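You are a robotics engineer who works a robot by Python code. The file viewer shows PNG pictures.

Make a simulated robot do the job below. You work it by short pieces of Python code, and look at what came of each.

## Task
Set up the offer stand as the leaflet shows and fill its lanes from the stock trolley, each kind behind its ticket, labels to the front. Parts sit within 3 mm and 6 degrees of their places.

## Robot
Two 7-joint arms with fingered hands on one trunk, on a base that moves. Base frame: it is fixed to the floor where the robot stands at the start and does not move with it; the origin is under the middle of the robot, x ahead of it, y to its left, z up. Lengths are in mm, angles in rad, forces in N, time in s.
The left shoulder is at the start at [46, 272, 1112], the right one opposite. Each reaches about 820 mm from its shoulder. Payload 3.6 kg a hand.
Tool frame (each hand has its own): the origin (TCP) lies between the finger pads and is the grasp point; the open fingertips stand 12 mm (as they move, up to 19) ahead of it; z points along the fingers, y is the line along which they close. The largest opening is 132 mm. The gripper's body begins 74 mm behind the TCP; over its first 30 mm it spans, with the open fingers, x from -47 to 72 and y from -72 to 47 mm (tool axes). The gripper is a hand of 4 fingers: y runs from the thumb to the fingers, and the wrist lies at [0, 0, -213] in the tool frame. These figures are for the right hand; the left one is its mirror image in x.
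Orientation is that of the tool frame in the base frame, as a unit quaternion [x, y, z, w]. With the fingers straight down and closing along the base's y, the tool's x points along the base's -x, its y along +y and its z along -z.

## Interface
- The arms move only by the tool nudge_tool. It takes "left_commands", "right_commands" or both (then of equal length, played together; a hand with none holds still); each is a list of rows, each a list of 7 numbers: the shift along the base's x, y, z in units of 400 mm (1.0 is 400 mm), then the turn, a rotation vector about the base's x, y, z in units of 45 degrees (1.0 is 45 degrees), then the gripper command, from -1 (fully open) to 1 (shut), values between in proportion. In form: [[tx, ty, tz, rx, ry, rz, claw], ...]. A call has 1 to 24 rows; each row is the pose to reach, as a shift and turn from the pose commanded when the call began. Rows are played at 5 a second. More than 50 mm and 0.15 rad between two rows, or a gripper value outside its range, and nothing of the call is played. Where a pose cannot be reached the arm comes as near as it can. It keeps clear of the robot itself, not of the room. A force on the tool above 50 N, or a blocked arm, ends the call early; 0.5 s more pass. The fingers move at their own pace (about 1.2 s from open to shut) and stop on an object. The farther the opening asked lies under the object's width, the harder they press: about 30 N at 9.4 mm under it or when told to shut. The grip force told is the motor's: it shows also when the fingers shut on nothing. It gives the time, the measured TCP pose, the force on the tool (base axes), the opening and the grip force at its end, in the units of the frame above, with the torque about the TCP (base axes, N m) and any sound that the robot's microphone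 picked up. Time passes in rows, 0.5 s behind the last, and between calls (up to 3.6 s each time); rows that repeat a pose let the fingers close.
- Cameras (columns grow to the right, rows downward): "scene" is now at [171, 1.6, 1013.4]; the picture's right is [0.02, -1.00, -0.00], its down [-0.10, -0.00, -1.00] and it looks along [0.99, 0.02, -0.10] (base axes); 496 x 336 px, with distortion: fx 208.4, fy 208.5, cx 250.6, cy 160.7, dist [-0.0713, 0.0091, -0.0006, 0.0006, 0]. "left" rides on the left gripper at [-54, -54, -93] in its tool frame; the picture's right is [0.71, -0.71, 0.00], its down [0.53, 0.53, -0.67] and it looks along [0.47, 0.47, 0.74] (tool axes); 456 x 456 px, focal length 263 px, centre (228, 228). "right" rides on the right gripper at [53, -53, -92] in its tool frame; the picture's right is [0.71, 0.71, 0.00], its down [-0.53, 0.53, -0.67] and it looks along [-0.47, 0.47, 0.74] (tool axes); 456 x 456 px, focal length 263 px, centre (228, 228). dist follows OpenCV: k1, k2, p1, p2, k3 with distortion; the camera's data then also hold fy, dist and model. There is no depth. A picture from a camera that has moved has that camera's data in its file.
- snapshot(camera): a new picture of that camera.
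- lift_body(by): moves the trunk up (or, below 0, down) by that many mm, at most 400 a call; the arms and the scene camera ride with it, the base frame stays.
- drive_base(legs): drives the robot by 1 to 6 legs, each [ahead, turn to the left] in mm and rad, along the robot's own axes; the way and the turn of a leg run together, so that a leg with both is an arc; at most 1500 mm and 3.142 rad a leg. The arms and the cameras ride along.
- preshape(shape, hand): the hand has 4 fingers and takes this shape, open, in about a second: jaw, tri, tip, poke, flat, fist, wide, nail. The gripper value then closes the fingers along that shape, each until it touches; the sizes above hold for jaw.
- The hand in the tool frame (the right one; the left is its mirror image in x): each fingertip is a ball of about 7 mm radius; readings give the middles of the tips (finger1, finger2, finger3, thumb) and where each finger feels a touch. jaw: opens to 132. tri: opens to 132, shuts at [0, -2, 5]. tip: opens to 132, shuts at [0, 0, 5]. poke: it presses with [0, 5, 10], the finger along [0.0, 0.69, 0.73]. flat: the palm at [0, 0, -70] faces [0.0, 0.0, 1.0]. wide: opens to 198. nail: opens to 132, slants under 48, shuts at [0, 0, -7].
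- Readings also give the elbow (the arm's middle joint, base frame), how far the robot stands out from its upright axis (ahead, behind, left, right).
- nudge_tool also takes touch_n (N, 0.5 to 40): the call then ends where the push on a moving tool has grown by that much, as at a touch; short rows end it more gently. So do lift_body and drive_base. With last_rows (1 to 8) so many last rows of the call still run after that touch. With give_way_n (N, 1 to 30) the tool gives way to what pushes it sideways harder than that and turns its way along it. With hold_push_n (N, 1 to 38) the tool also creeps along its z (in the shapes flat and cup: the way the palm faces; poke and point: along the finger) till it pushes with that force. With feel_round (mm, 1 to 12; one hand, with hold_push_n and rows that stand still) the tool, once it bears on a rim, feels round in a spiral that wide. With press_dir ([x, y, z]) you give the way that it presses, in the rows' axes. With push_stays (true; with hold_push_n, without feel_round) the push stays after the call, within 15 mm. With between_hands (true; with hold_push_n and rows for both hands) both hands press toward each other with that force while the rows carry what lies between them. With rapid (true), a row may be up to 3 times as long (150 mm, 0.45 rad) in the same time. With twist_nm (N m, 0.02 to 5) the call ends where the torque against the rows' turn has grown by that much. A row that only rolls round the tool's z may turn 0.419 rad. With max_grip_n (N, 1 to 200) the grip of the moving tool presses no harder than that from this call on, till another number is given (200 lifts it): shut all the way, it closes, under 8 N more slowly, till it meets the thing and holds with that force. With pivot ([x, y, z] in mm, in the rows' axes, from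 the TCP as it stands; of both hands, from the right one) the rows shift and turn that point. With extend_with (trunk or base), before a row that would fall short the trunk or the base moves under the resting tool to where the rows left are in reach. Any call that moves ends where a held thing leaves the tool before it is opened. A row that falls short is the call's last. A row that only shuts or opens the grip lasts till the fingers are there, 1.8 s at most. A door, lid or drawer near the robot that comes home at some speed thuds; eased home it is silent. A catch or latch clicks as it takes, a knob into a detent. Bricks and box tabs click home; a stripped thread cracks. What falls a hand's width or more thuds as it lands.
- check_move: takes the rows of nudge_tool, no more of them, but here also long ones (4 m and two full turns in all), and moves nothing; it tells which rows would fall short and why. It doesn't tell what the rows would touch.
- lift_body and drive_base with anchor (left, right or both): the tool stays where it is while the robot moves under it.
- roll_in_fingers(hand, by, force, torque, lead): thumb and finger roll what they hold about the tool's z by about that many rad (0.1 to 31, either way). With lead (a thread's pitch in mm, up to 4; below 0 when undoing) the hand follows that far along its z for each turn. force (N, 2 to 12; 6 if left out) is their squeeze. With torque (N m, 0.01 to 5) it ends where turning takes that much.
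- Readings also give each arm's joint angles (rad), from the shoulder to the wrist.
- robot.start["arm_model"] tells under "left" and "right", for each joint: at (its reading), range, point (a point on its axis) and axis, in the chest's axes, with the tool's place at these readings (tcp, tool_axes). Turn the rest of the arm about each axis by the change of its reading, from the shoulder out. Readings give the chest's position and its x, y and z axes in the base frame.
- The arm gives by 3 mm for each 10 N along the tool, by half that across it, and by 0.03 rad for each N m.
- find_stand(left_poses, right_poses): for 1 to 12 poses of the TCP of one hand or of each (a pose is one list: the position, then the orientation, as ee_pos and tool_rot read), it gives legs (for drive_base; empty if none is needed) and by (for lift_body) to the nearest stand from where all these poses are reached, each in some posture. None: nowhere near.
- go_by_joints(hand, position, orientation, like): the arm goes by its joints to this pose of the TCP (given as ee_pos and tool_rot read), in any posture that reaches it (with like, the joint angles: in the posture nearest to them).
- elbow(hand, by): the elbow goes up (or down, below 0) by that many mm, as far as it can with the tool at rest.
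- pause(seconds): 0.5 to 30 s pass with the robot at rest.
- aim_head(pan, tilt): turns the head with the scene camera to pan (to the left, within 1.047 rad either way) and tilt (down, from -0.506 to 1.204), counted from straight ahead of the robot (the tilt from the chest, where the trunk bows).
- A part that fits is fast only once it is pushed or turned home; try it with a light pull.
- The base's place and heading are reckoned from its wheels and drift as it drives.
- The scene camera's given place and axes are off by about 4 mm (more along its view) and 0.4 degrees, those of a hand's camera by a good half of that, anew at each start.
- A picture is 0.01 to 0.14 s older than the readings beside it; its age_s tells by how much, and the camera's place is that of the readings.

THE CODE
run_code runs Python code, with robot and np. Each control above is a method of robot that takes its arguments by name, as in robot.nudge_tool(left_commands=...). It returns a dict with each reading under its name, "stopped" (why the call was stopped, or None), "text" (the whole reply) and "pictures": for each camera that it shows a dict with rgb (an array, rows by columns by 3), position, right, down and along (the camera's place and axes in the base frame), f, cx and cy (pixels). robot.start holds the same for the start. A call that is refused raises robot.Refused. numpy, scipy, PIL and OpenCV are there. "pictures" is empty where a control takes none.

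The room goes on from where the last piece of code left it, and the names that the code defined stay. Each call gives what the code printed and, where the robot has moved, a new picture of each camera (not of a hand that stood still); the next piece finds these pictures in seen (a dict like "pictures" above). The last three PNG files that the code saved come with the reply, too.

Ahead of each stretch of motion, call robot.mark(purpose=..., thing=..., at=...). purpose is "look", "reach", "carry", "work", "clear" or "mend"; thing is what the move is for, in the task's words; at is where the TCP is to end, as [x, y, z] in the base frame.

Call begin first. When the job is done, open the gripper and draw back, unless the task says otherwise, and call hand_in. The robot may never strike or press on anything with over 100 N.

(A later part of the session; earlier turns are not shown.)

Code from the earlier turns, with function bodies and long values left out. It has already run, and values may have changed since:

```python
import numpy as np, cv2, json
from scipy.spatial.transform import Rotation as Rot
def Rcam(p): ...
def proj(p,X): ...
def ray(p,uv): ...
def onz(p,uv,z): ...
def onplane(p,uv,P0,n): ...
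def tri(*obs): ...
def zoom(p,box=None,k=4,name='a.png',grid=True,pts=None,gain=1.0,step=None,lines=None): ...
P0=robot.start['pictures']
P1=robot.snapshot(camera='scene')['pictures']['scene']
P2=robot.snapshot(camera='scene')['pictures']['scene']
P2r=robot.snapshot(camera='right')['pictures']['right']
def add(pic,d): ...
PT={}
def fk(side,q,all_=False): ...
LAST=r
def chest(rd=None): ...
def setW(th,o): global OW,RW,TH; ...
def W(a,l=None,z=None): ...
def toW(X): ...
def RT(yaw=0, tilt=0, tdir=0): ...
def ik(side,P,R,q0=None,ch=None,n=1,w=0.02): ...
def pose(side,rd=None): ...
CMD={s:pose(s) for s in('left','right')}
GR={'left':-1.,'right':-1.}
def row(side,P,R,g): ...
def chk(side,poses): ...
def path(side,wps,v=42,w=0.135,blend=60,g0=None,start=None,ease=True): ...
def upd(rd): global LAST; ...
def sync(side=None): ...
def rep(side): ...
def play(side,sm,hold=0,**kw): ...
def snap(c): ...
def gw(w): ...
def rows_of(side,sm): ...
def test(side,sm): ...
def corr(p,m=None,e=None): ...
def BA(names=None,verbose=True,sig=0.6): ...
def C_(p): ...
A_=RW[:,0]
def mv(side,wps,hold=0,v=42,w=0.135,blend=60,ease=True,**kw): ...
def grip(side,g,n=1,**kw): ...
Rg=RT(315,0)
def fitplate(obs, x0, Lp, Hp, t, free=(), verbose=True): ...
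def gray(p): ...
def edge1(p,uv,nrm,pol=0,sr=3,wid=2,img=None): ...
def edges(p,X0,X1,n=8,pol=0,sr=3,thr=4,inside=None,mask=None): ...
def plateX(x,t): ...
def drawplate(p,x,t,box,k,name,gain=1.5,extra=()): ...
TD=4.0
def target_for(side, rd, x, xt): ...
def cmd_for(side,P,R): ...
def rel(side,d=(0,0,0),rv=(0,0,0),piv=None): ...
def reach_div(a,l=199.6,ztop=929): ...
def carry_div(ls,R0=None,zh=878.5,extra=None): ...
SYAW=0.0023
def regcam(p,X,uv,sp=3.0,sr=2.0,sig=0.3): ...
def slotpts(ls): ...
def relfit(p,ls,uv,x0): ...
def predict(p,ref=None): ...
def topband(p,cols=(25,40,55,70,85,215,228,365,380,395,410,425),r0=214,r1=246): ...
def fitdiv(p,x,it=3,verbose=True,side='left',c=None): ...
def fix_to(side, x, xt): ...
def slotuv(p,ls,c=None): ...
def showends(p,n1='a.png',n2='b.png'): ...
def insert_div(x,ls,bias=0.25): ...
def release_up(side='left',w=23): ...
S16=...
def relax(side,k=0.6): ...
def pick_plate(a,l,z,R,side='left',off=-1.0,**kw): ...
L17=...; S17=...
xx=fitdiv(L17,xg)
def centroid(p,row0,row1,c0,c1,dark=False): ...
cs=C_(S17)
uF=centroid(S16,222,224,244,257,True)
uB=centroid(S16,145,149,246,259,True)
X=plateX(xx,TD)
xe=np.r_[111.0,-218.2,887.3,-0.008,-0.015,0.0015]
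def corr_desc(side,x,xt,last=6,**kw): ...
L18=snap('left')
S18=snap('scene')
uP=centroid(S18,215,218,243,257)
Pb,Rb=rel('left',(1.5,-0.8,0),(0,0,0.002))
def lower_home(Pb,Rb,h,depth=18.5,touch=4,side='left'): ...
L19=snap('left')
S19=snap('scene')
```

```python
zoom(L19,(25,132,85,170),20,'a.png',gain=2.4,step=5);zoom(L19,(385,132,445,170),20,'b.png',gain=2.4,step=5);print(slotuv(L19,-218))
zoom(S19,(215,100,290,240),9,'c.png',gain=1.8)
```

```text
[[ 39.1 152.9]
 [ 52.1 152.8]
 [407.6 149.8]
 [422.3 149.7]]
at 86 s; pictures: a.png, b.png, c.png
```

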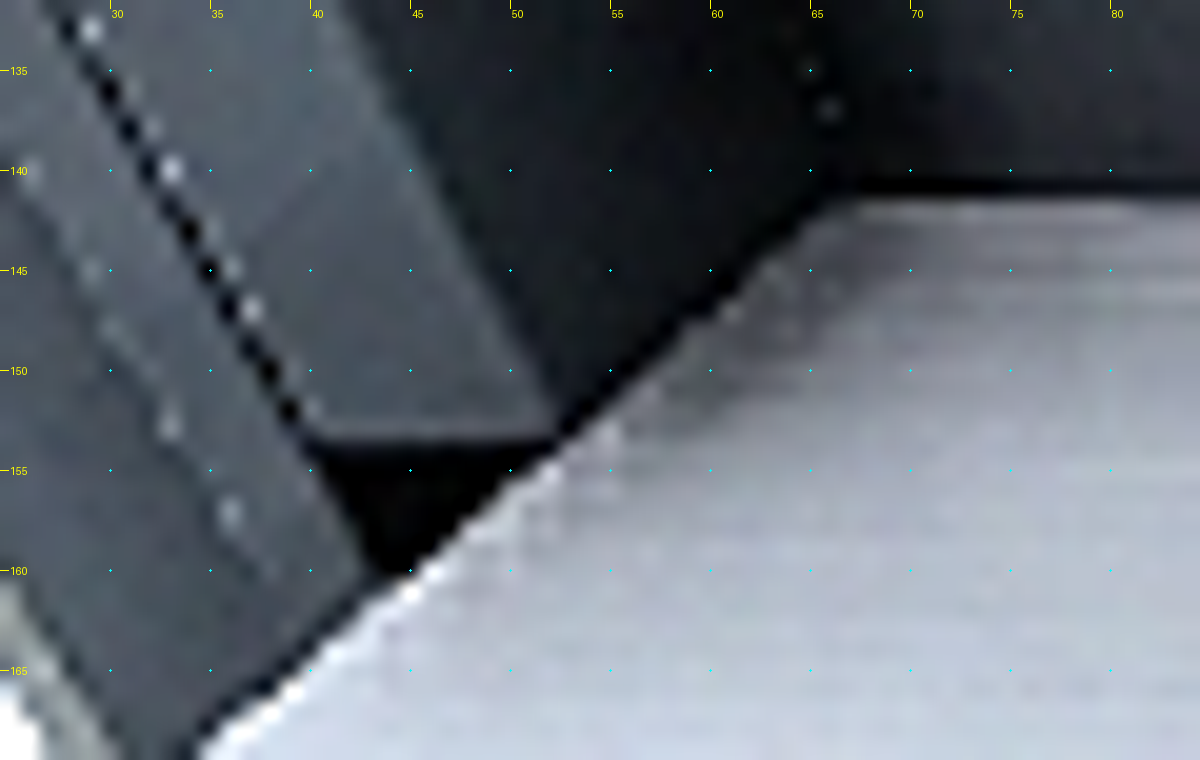

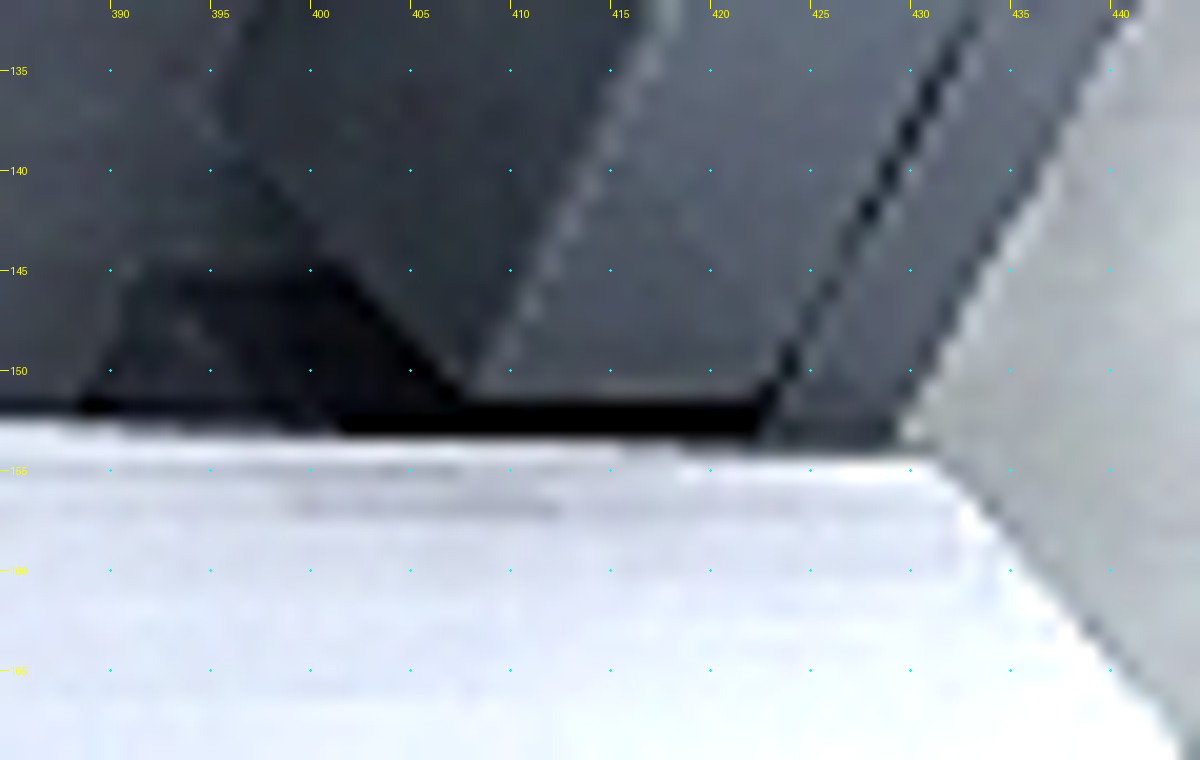

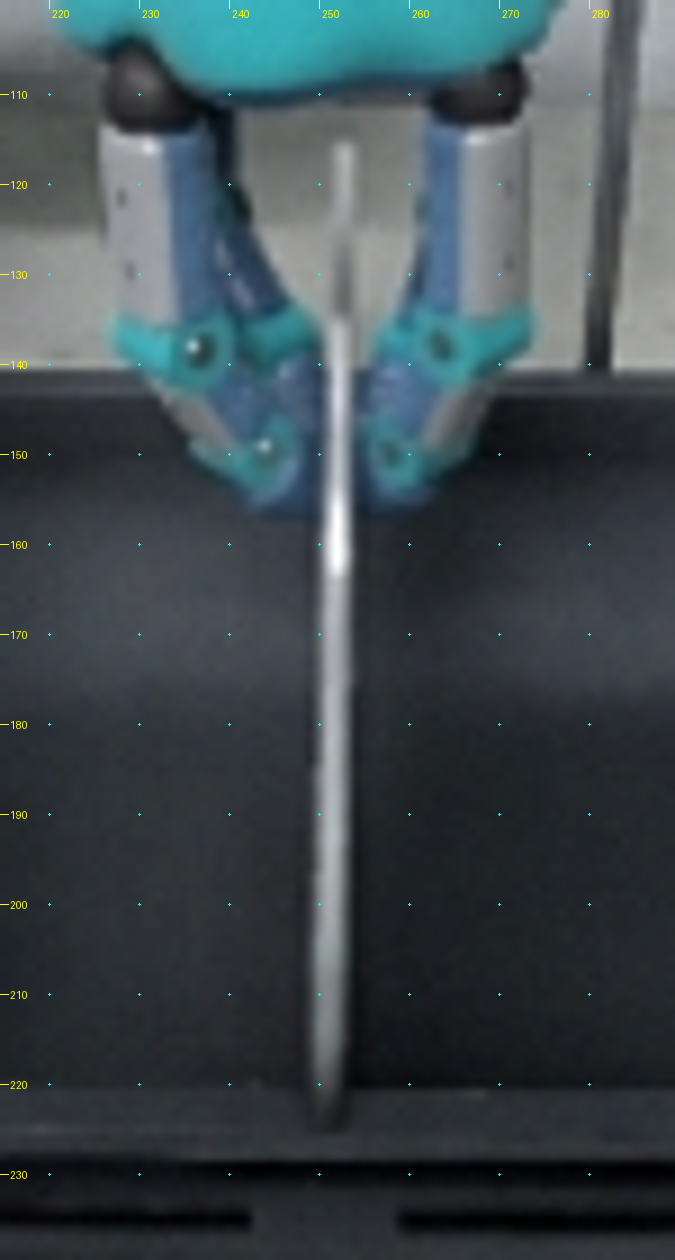

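```python
robot.mark(purpose="mend",thing="divider",at=W(109,-217.3,931).tolist())
sm=[rel('left',d)+(1,) for d in [(0,0.9,2),(-1,0.9,4),(-2.5,0.9,4.5),(-4.3,0.9,4.5),(-4.3,0.9,4.5)]]
play('left',sm,touch_n=5)
L20=snap('left');S20=snap('scene')
zoom(L20,(25,132,85,170),20,'a.png',gain=2.4,step=5);zoom(L20,(385,132,445,170),20,'b.png',gain=2.4,step=5)
zoom(S20,(215,100,290,240),9,'c.png',gain=1.8)
```

```text
left t 87.8 W [ 109.2 -216.6  930.6] err [ 0.3  0.7 -1. ] rot [-0.0, 0.014, -0.0] F [-0.4 -0.5 -0.2] T [-0.04, 0.0, 0.03] w 6.9 gf 30.0 stop None
   q [1.728, 0.311, -1.82, 1.281, -1.18, 1.079, 1.911] elbow [  -8.    17.9 1267.7]
   ! left_touch: [[-6.3, 3.5, 9.4], [-3.6, 4.9, 7.0], [4.9, -3.6, 6.0], [2.4, -5.3, 4.0]]
   ! left joints allow a turn about the tool's z of: [4.887, -1.396]
at 88 s; pictures: scene, left, a.png, b.png, c.png
```

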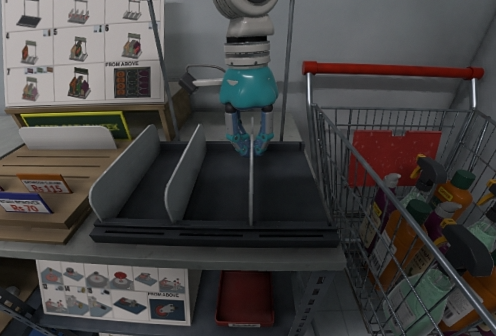

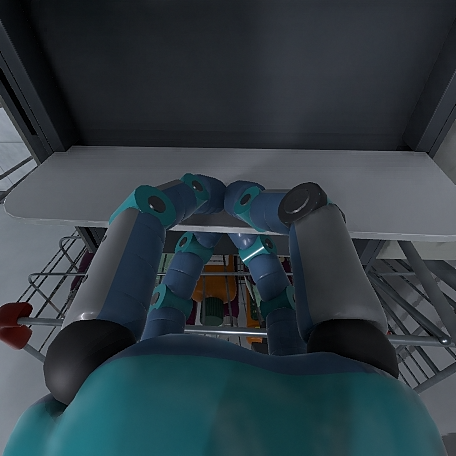

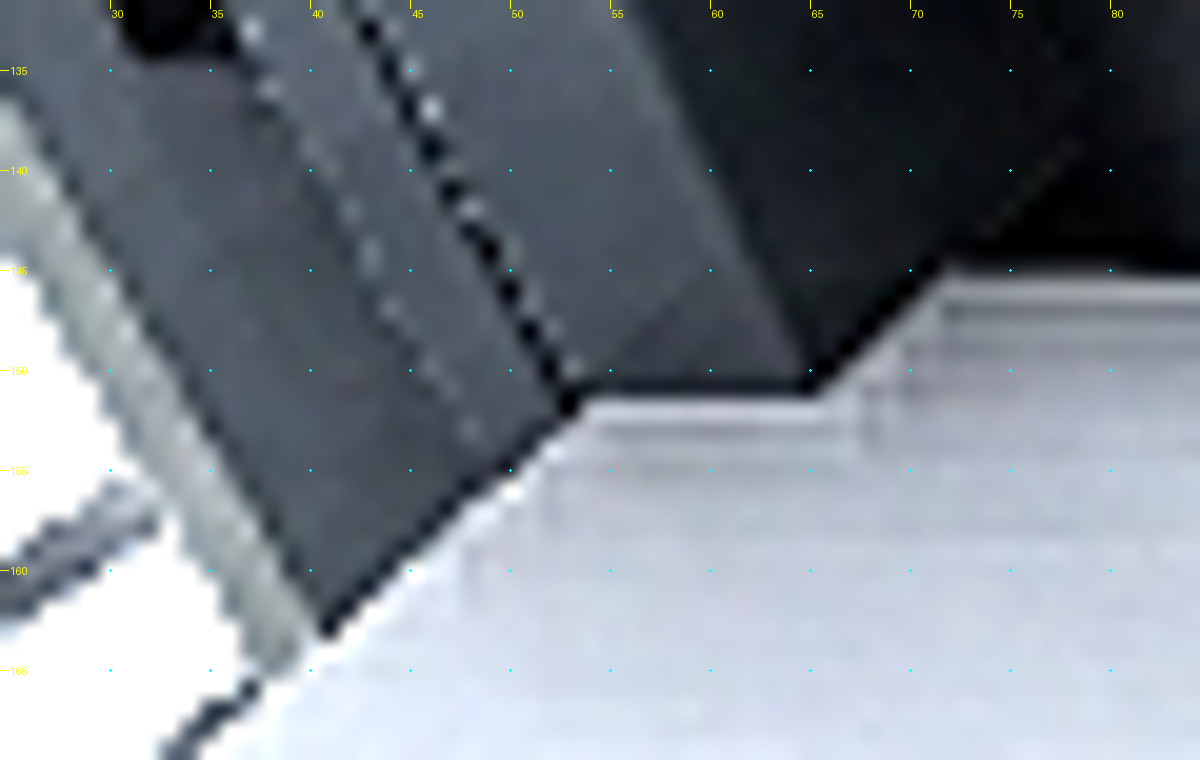

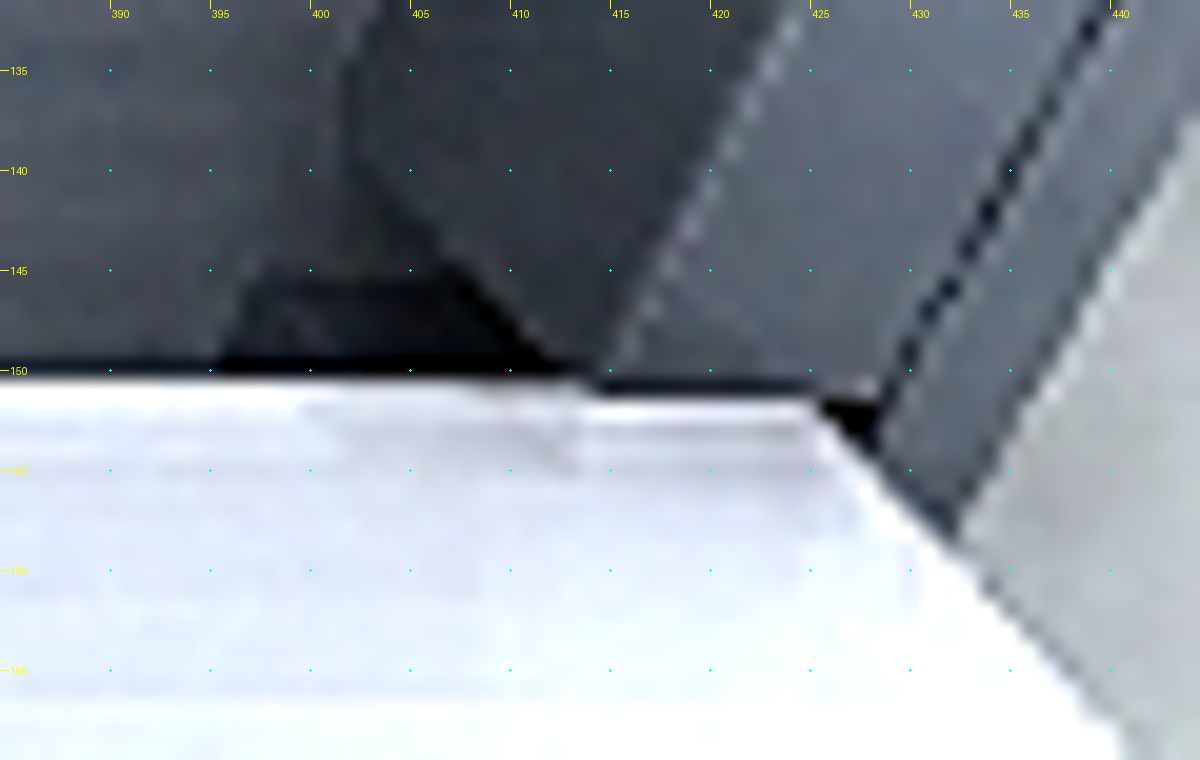

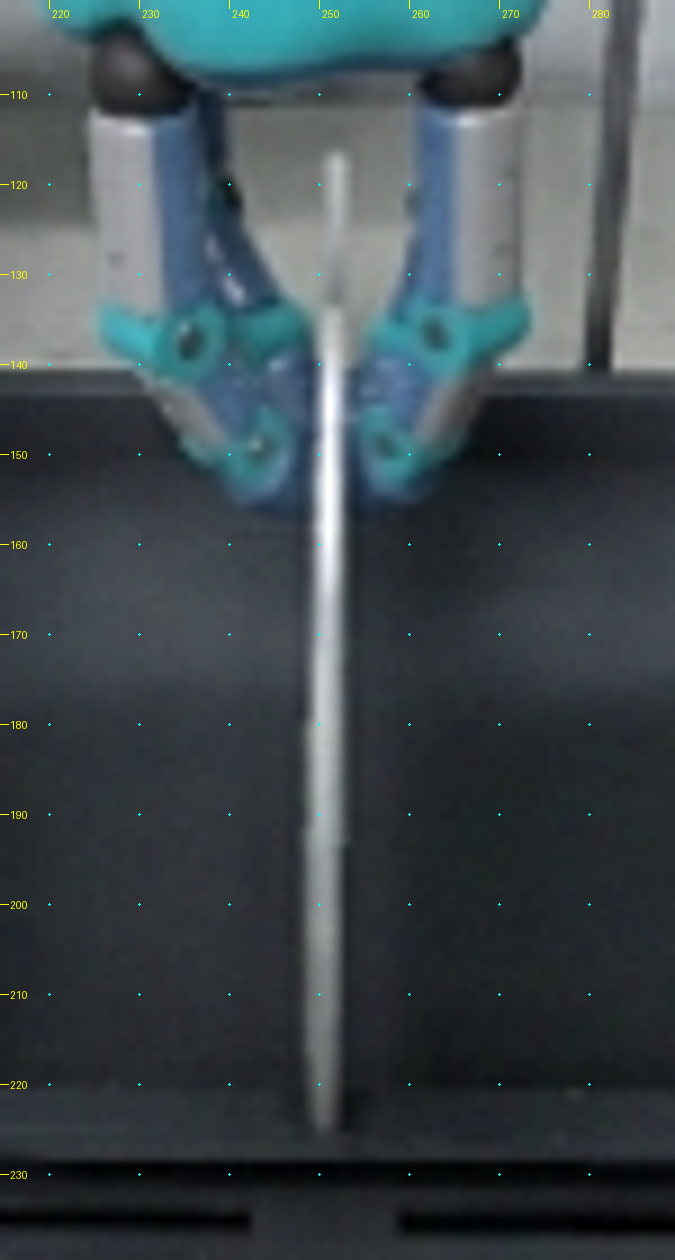

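```python
robot.mark(purpose="work",thing="divider",at=W(111,-217,917).tolist())
piv=W(110,-218,867);Pc,Rc=CMD['left'];sm=[]
for f,dz in ((.25,2),(.6,5),(.9,8),(1,11),(1,13),(1,15),(1,17),(1,19),(1,21)):
    dR=Rot.from_rotvec(RW@np.array([0,0.028*f,0])).as_matrix();sm.append((piv+dR@(Pc-piv)+[0,0,-dz]+A_*0.5*f,dR@Rc,1))
z0=pose('left')[0][2];play('left',sm,touch_n=6);d=z0-pose('left')[0][2];print(d)
L21=snap('left');zoom(L21,(0,110,456,260),3,'a.png',gain=2.2)
if d>11:
    release_up()
    for nm,R_,P_ in [('straight',RT(225,0),W(110,-326.5,916)),('tilt15',RT(225,15,0),W(110,-326.5,916)),('tilt25',RT(225,25,0),W(110,-326.5,916)),('off40',RT(225,0),W(70,-326.5,916)),('t15 off',RT(225,15,0),W(90,-326.5,916))]:
        print(nm);test('left',path('left',[(P_+[0,0,90],R_,None),(P_,R_,None)]))
```

```text
left t 89.8 W [ 110.6 -217.3  917.8] err [0. 0. 0.] rot [0.0, 0.0, 0.0] F [-0.5  0.1 -0.7] T [0.03, 0.05, 0.01] w 6.5 gf 30.0 stop stopped in row 8 (left hand): the force on the tool changed by as much as was asked; the commanded pose now lies on the row's line, as far along as the tool got
   q [1.696, 0.288, -1.82, 1.229, -1.171, 1.089, 1.876] elbow [  -6.4   16.  1256.8]
   ! left_touch: [[-6.7, 2.9, 9.5], [-2.2, 5.2, 7.3], [5.0, -3.4, 6.2], [2.4, -5.4, 4.7]]
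   ! left joints allow a turn about the tool's z of: [4.887, -1.222]
   ! stopped in row 8 (left hand): the force on the tool changed by as much as was asked; the commanded pose now lies on the row's line, as far along as the tool got
12.800000000000068
left t 92.0 W [ 111.9 -217.2  942. ] err [ 1.2  0.1 -0.8] rot [-0.004, -0.002, -0.002] F [ 0.2  0.2 -1.1] T [-0.03, -0.02, 0.0] w 23.7 gf 0.1 stop None
   q [1.737, 0.319, -1.799, 1.262, -1.15, 1.117, 1.885] elbow [  -5.6   23.4 1270. ]
   ! left joints allow a turn about the tool's z of: [4.887, -1.396]
straight
6 rows: left hand would fall short: row 5, 6 (row 5: the arm would meet the robot's body; short by 36.0 mm and 0.0 rad; the last pose is in reach with the trunk moved by -50.0 mm; with extend_with the robot looks for a place from which the rows are in reach)
tilt15
6 rows: every row is in reach
tilt25
7 rows: every row is in reach
off40
6 rows: every row is in reach
t15 off
6 rows: every row is in reach
at 92 s; pictures: scene, left, a.png
```

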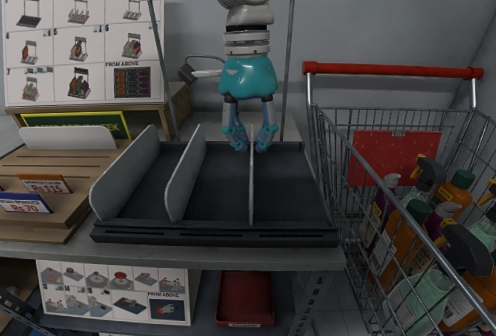

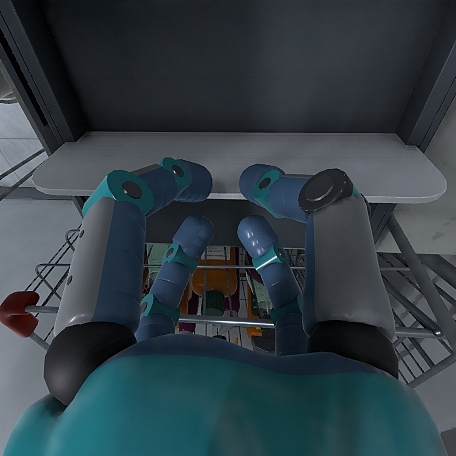

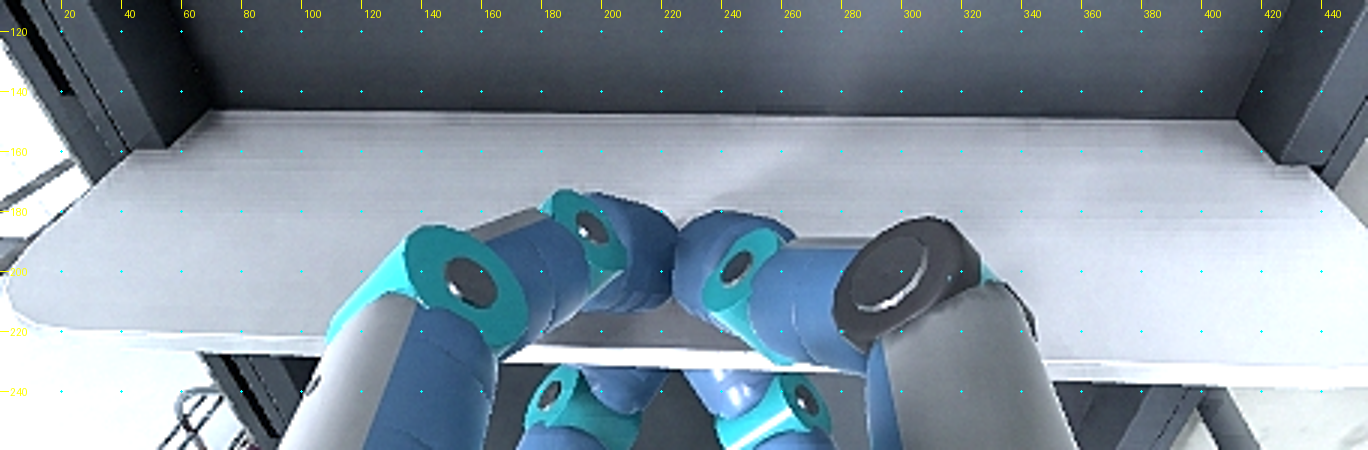

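```python
S21=snap('scene');c=C_(S21)
print('table edge',[toW(onz(C_(P2),uv,849.5)) for uv in [(200,294.5),(320,297)]])
# base front from the two start pictures
print(tri((P0['left'],(272,49)),(P0['right'],(312,60))),tri((P0['left'],(226,92)),(P0['right'],(337.5,105))),tri((P0['left'],(285.5,25)),(P0['right'],(292,38))))
zoom(P2r,(250,0,400,130),8,'a.png',gain=1.2)
zoom(S21,(150,230,400,336),6,'b.png',gain=2.2)
print(toW(onz(corr(dict(P1,cam='scene')),(265,249),0)))
```

```text
table edge [array([ -41.9, -134.5,  849.5]), array([ -42.8, -330.8,  849.5])]
(array([244.5, -29.2, 177.2]), [[-0.3, -1.0], [1.0, -0.4]]) (array([251.3, 213.7, 104.5]), [[-0.5, -1.3], [1.4, -0.5]]) (array([ 251.7, -115.4,   89.5]), [[-0.3, -1.0], [0.9, -0.5]])
[ -38.9 -310.3    0. ]
at 92 s; pictures: a.png, b.png
```

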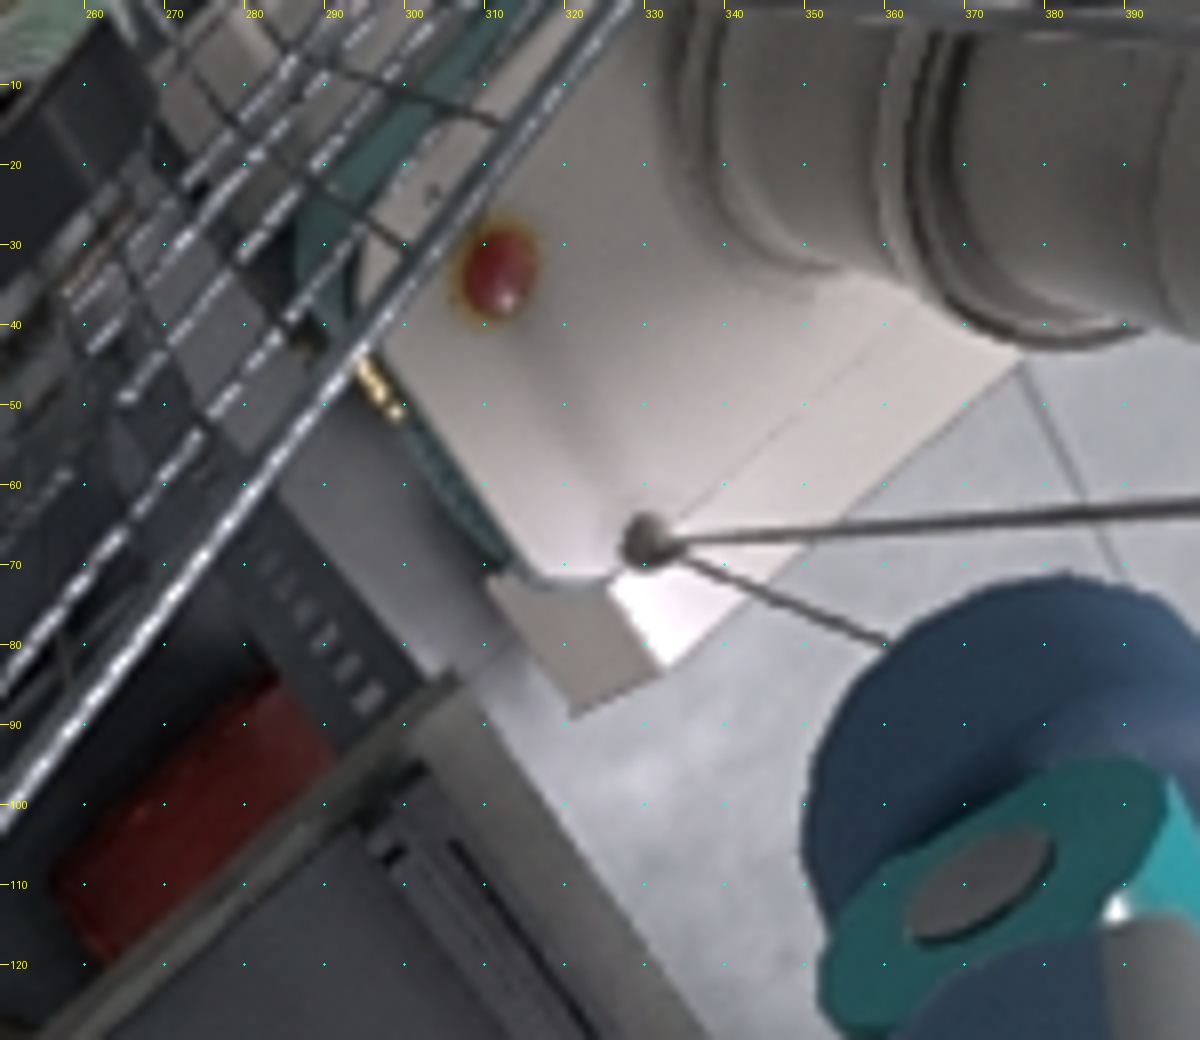

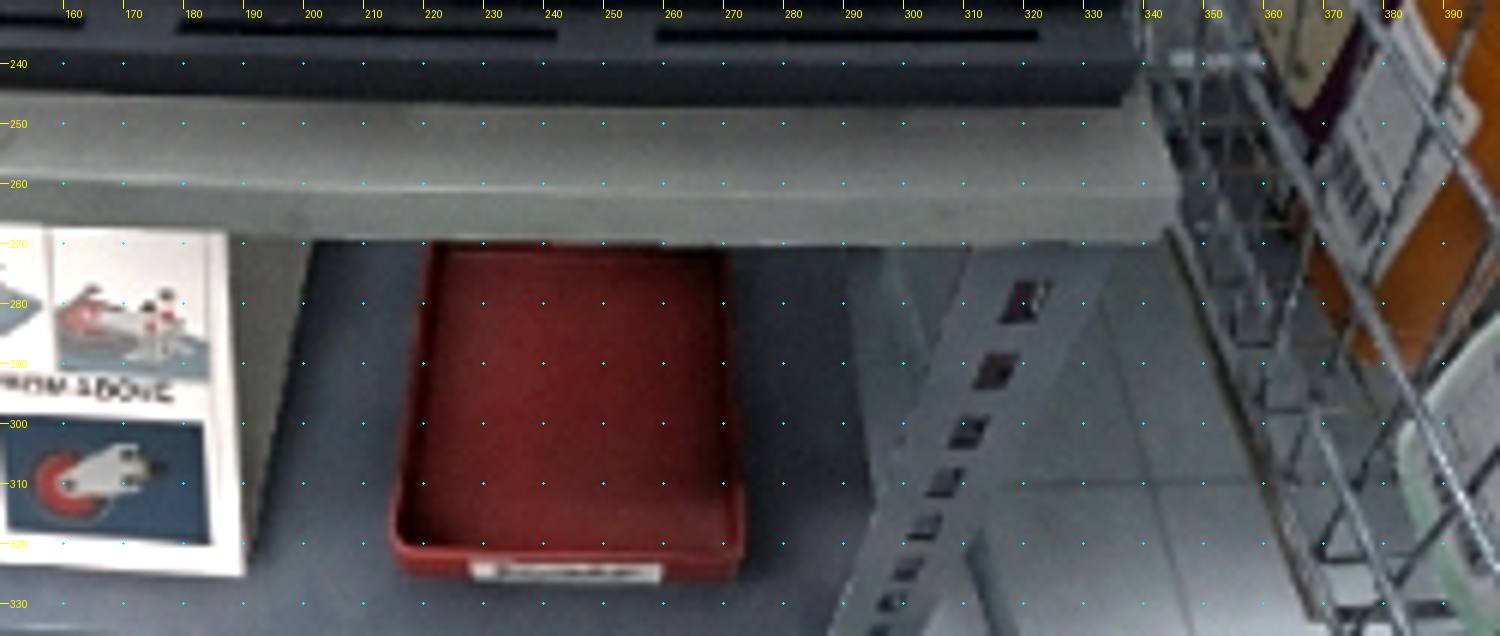

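```python
robot.mark(purpose="reach",thing="divider",at=W(196,199.6,923).tolist())
Pb,Rb=CMD['left'];b=toW(Pb)
Rg8=RT(315,8,0)
mv('left',[(W(b[0],b[1]+15,990),Rb,None),(W(148,190,985),Rg8,None)],v=42,w=0.14,blend=35)
old={s:pose(s) for s in('left','right')}
upd(robot.drive_base(legs=[[42,0]]));print(LAST['stopped'],LAST['robot x, y, heading'],LAST['text'][-120:])
sync();rep('left');rep('right')
L22=snap('left');S22=snap('scene');c=C_(L22)
zoom(L22,(0,60,456,330),3,'b.png',gain=1.3,lines=[[tuple(q) for q in proj(c,[W(196.2+s,110,929),W(196.2+s,290,929)])] for s in(-2,2)],pts=proj(c,[PT['signTR'],PT['signBR'],PT['D4BR'],PT['D3BR']]))
zoom(S22,(40,100,400,290),4,'c.png',gain=1.8,pts=proj(C_(S22),[PT[k] for k in('T1L','T1R','T2L','T2R','T3L','T3R','F4','B4','signTR','signBR','panTR','trayTopFR')]))
```

```text
left t 95.2 W [150.3 190.8 982.6] err [ 2.3  0.8 -2.4] rot [-0.006, 0.0, 0.0] F [-0.4  0.9  0.4] T [-0.02, 0.01, -0.02] w 23.7 gf 0.1 stop None
   q [1.791, 1.248, -2.14, 1.599, -1.229, 0.894, 2.838] elbow [-120.8  274.5 1337.5]
   ! left joints allow a turn about the tool's z of: [5.76, -0.349]
None [522.1, -615.5, 0.337] 
chest axes: [[0.9435, 0.3311, -0.0107], [-0.3311, 0.9436, 0.0], [0.0101, 0.0035, 0.9999]]
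head pan, tilt: [-0.002, 0.6]
left t 96.7 W [190.8 191.7 983.8] err [0. 0. 0.] rot [0.0, 0.0, 0.0] F [-0.5 -0.3 -0.1] T [0.01, 0.01, 0.05] w 23.7 gf 0.0 stop None
   q [1.791, 1.25, -2.142, 1.6, -1.23, 0.894, 2.84] elbow [ -74.6  274.8 1336.5]
right t 96.7 W [  80.2 -542.2 1343.9] err [0. 0. 0.] rot [0.0, 0.0, 0.0] F [-0.1  0.   0.1] T [0.01, -0.01, 0.02] w 131.9 gf 0.1 stop None
   q [2.168, 1.347, -1.435, 1.56, -0.965, 2.004, 2.356] elbow [-113.  -705.  1422.4]
at 97 s; pictures: scene, right, left, b.png, c.png
```

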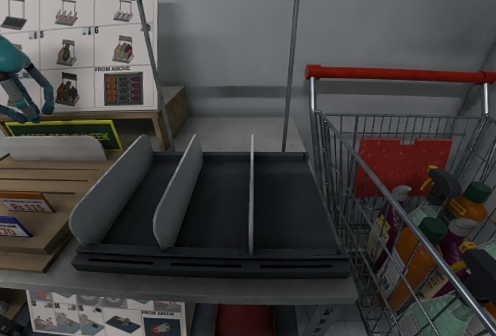

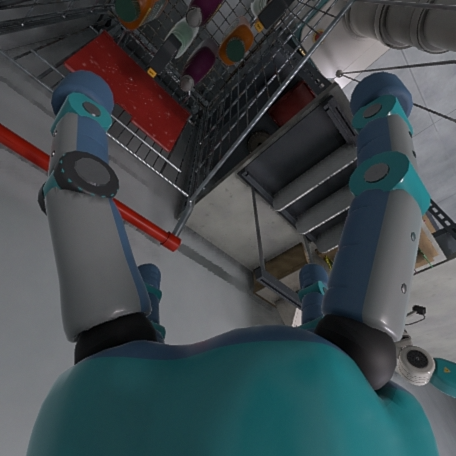

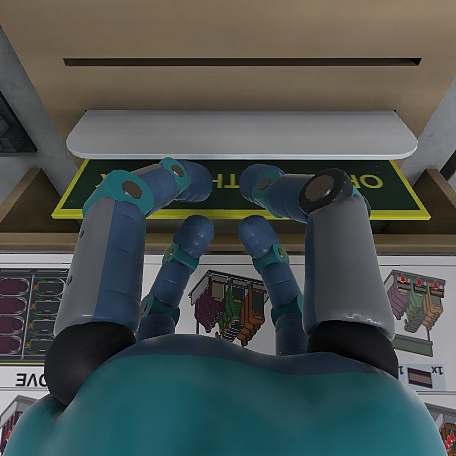

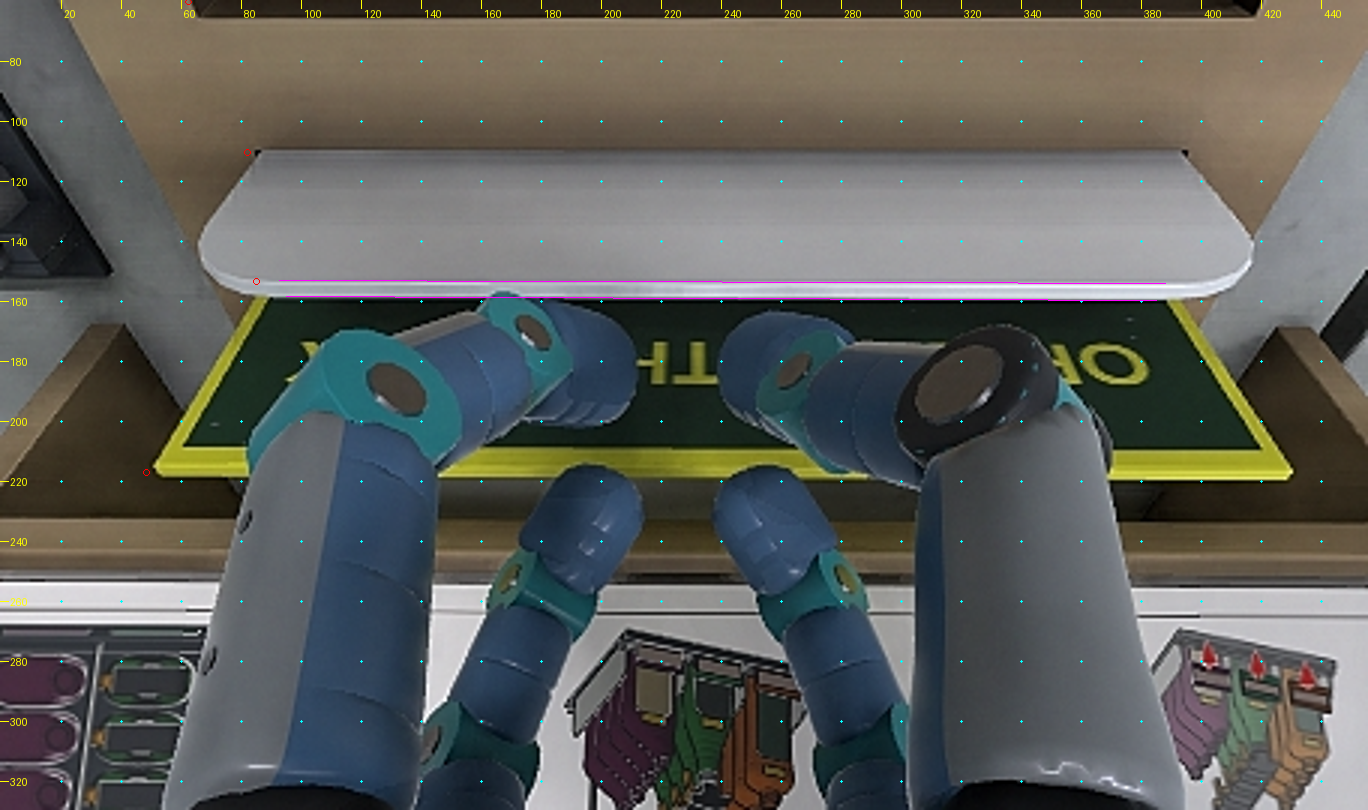

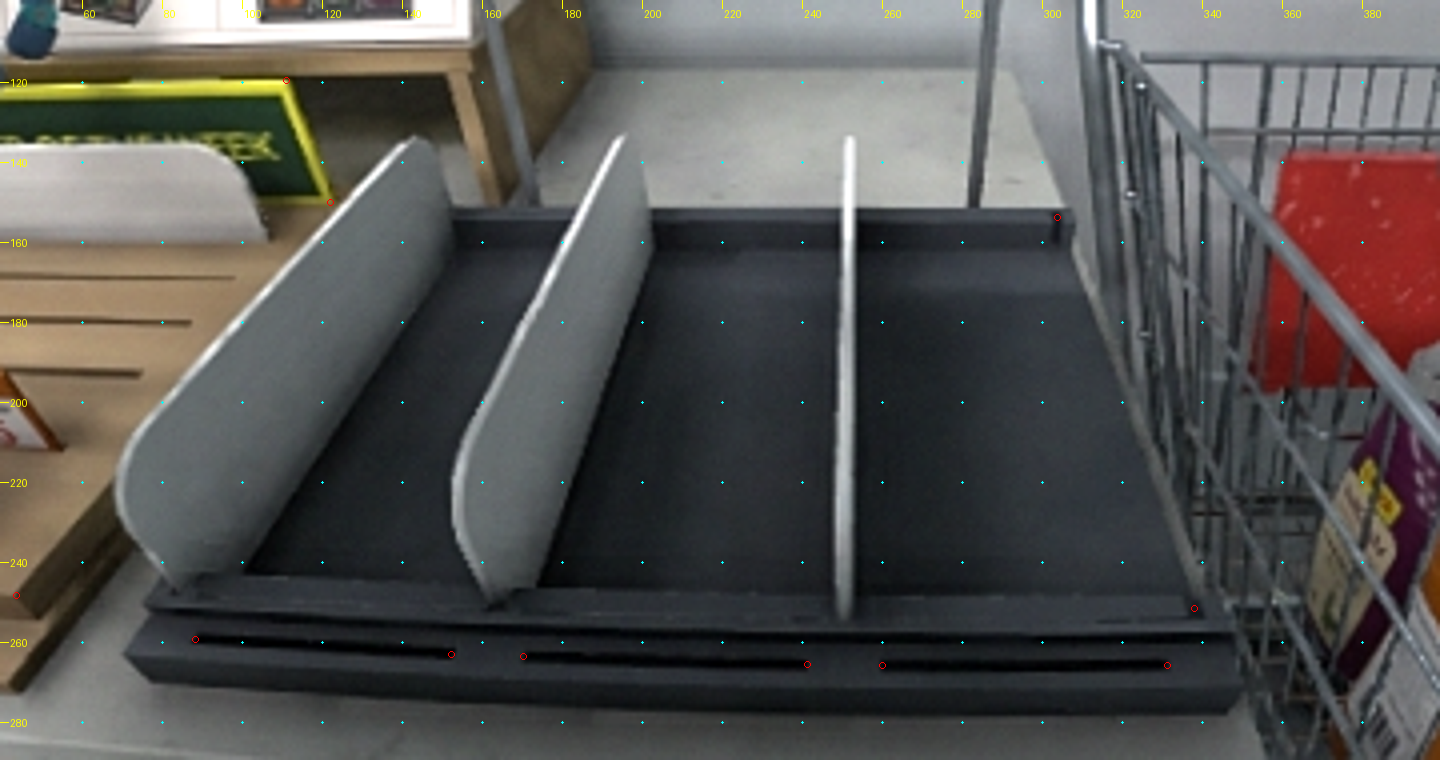

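```python
print([toW(onz(c,uv,873)) for uv in [(84.3,109.7),(395.7,109.7)]],[toW(onz(c,uv,929)) for uv in [(228,153),(228,158.5)]])
lm=np.mean([toW(onz(c,uv,873))[1] for uv in [(84.3,109.7),(395.7,109.7)]])
a4=196.0
# with an 8 degree lean the tips' middle lies 0.7 mm behind the TCP
play('left',[(W(193,lm-3,965),Rg8,gw(23)),(W(a4-1.5,lm,948),Rg8,gw(23)),(W(a4-1.5,lm,945),Rg8,gw(23))])
relax('left',0.6)
ok=play('left',[(W(a4-1.5,lm,z),Rg8,gw(23)) for z in (940,935,931,927,923.5)],touch_n=3)
if ok:
    relax('left',0.5)
    play('left',[(W(a4-1,lm,923),RT(315,4,0),gw(14)),(W(a4-.3,lm,923),RT(315,1,0),gw(9)),(W(a4,lm,923),Rg,1),(W(a4,lm,923),Rg,1)])
    L23=snap('left');zoom(L23,(0,100,456,340),3,'a.png',gain=1.3)
    sm=carry_div(-326.3,zh=884);t=test('left',sm+[(sm[-1][0]-[0,0,35],sm[-1][1],1)])
```

```text
[array([194.4,  84.8, 873. ]), array([193.6, 317.1, 873. ])] [array([193.9, 192.5, 929. ]), array([197.9, 192.5, 929. ])]
left t 97.7 W [196.2 198.5 944.1] err [ 1.7 -2.5 -0.9] rot [-0.004, 0.001, -0.002] F [ 0.9  0.5 -0.3] T [0.03, 0.03, -0.01] w 23.7 gf 0.1 stop None
   q [1.696, 1.206, -2.14, 1.543, -1.241, 0.82, 2.819] elbow [ -64.1  273.9 1317.8]
   ! left joints allow a turn about the tool's z of: [5.76, -0.349]
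left t 99.0 W [194.8 202.9 923.2] err [ 0.3  1.9 -0.3] rot [0.003, 0.005, 0.001] F [0.3 0.4 0.1] T [-0.01, -0.01, 0.0] w 23.7 gf 0.1 stop None
   q [1.656, 1.182, -2.149, 1.529, -1.264, 0.78, 2.831] elbow [ -59.   270.4 1302.3]
   ! left joints allow a turn about the tool's z of: [5.76, -0.349]
left t 100.3 W [196.  201.5 922.8] err [ 0.   0.5 -0.2] rot [0.001, -0.004, -0.003] F [ 0.3 -0.5 -0.3] T [0.01, 0.02, 0.0] w 6.4 gf 29.9 stop None
   q [1.618, 1.11, -2.1, 1.377, -1.126, 0.948, 2.704] elbow [ -42.3  258.4 1294.1]
   ! left_touch: [[-5.6, 2.8, 5.8], [-2.3, 4.8, 4.6], [5.3, -1.9, 5.2], [2.2, -4.5, 3.7]]
   ! left joints allow a turn about the tool's z of: [5.76, -0.524]
26 rows: every row is in reach
at 100 s; pictures: scene, left, a.png
```

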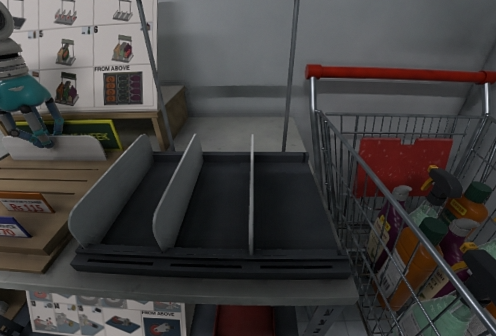

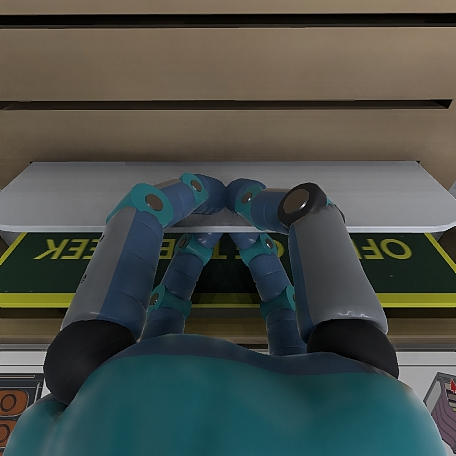

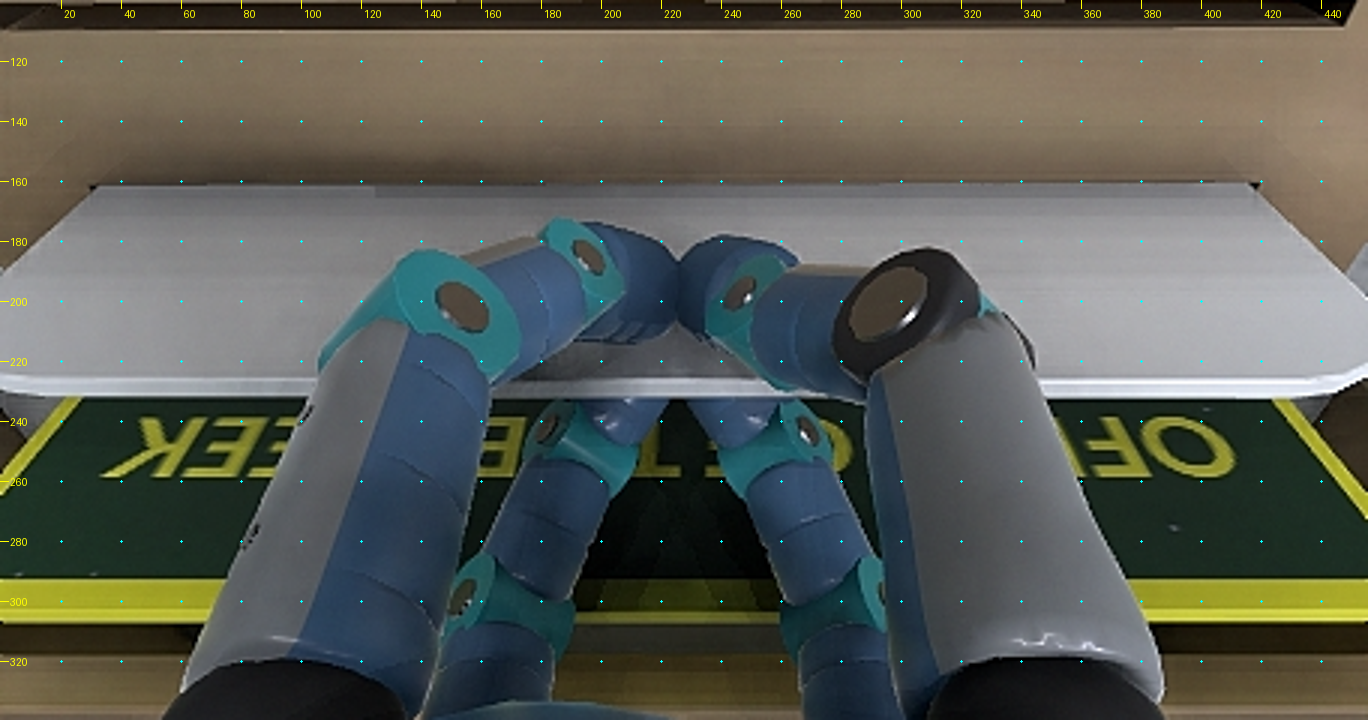

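```python
play('left',sm,hold=2)
L24=snap('left');S24=snap('scene')
zoom(L24,(40,125,100,163),20,'a.png',gain=2.4,step=5);zoom(L24,(370,122,430,160),20,'b.png',gain=2.4,step=5);print(slotuv(L24,-326.3))
xx=fitdiv(L24,predict(L24));drawplate(L24,xx,TD,(0,110,456,260),3,'c.png')
```

```text
left t 106.4 W [ 110.1 -325.2  946.7] err [-0.8  0.5 -1. ] rot [-0.002, -0.0, -0.002] F [-0.   0.6 -0.5] T [-0.02, 0.04, 0.0] w 5.7 gf 29.6 stop None
   q [1.787, 0.038, -1.74, 1.1, -1.169, 1.141, 2.033] elbow [  15.4  -62.8 1262.6]
   ! left_touch: [[-5.9, 2.8, 8.8], [-3.3, 6.4, 6.8], [5.5, -2.2, 6.2], [2.2, -4.3, 4.0]]
   ! left joints allow a turn about the tool's z of: [5.061, -0.349]
[[ 59.7 141.8]
 [ 71.7 141.7]
 [395.4 137.1]
 [408.7 136.9]]
plate [ 107.8 -325.3  885.1] [0.0004, 0.0153, -0.0075] [227.7  70.4] sd [0.534, 0.128, 0.247, 0.004, 0.004, 0.004, 0.1, 0.28] 
res [-0.3 -0.1  0.1 -0.1  0.5  0.6 -0.1 -0.1 -0.  -0.1 -0.5 -0.4 -0.2  0.1  0.3  0.   0.1 -0.  -0.1 -0.2  0.1  0.1  0.1  0.2 -0.3  0.   0.2 -0.2 -0.2 -0.2 -0.
 -0.   0.5 -0.2 -0.1 -0.1 -0.1 -0.1 -0.4  0.5  0.5  0.7 -0.6 -0.3  0.1  0.1  0.1 -0.1 -0.1  0.1 -0.1 -0.1  0.1  0.   0.  -0.1]
at 106 s; pictures: scene, left, a.png, b.png, c.png
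```

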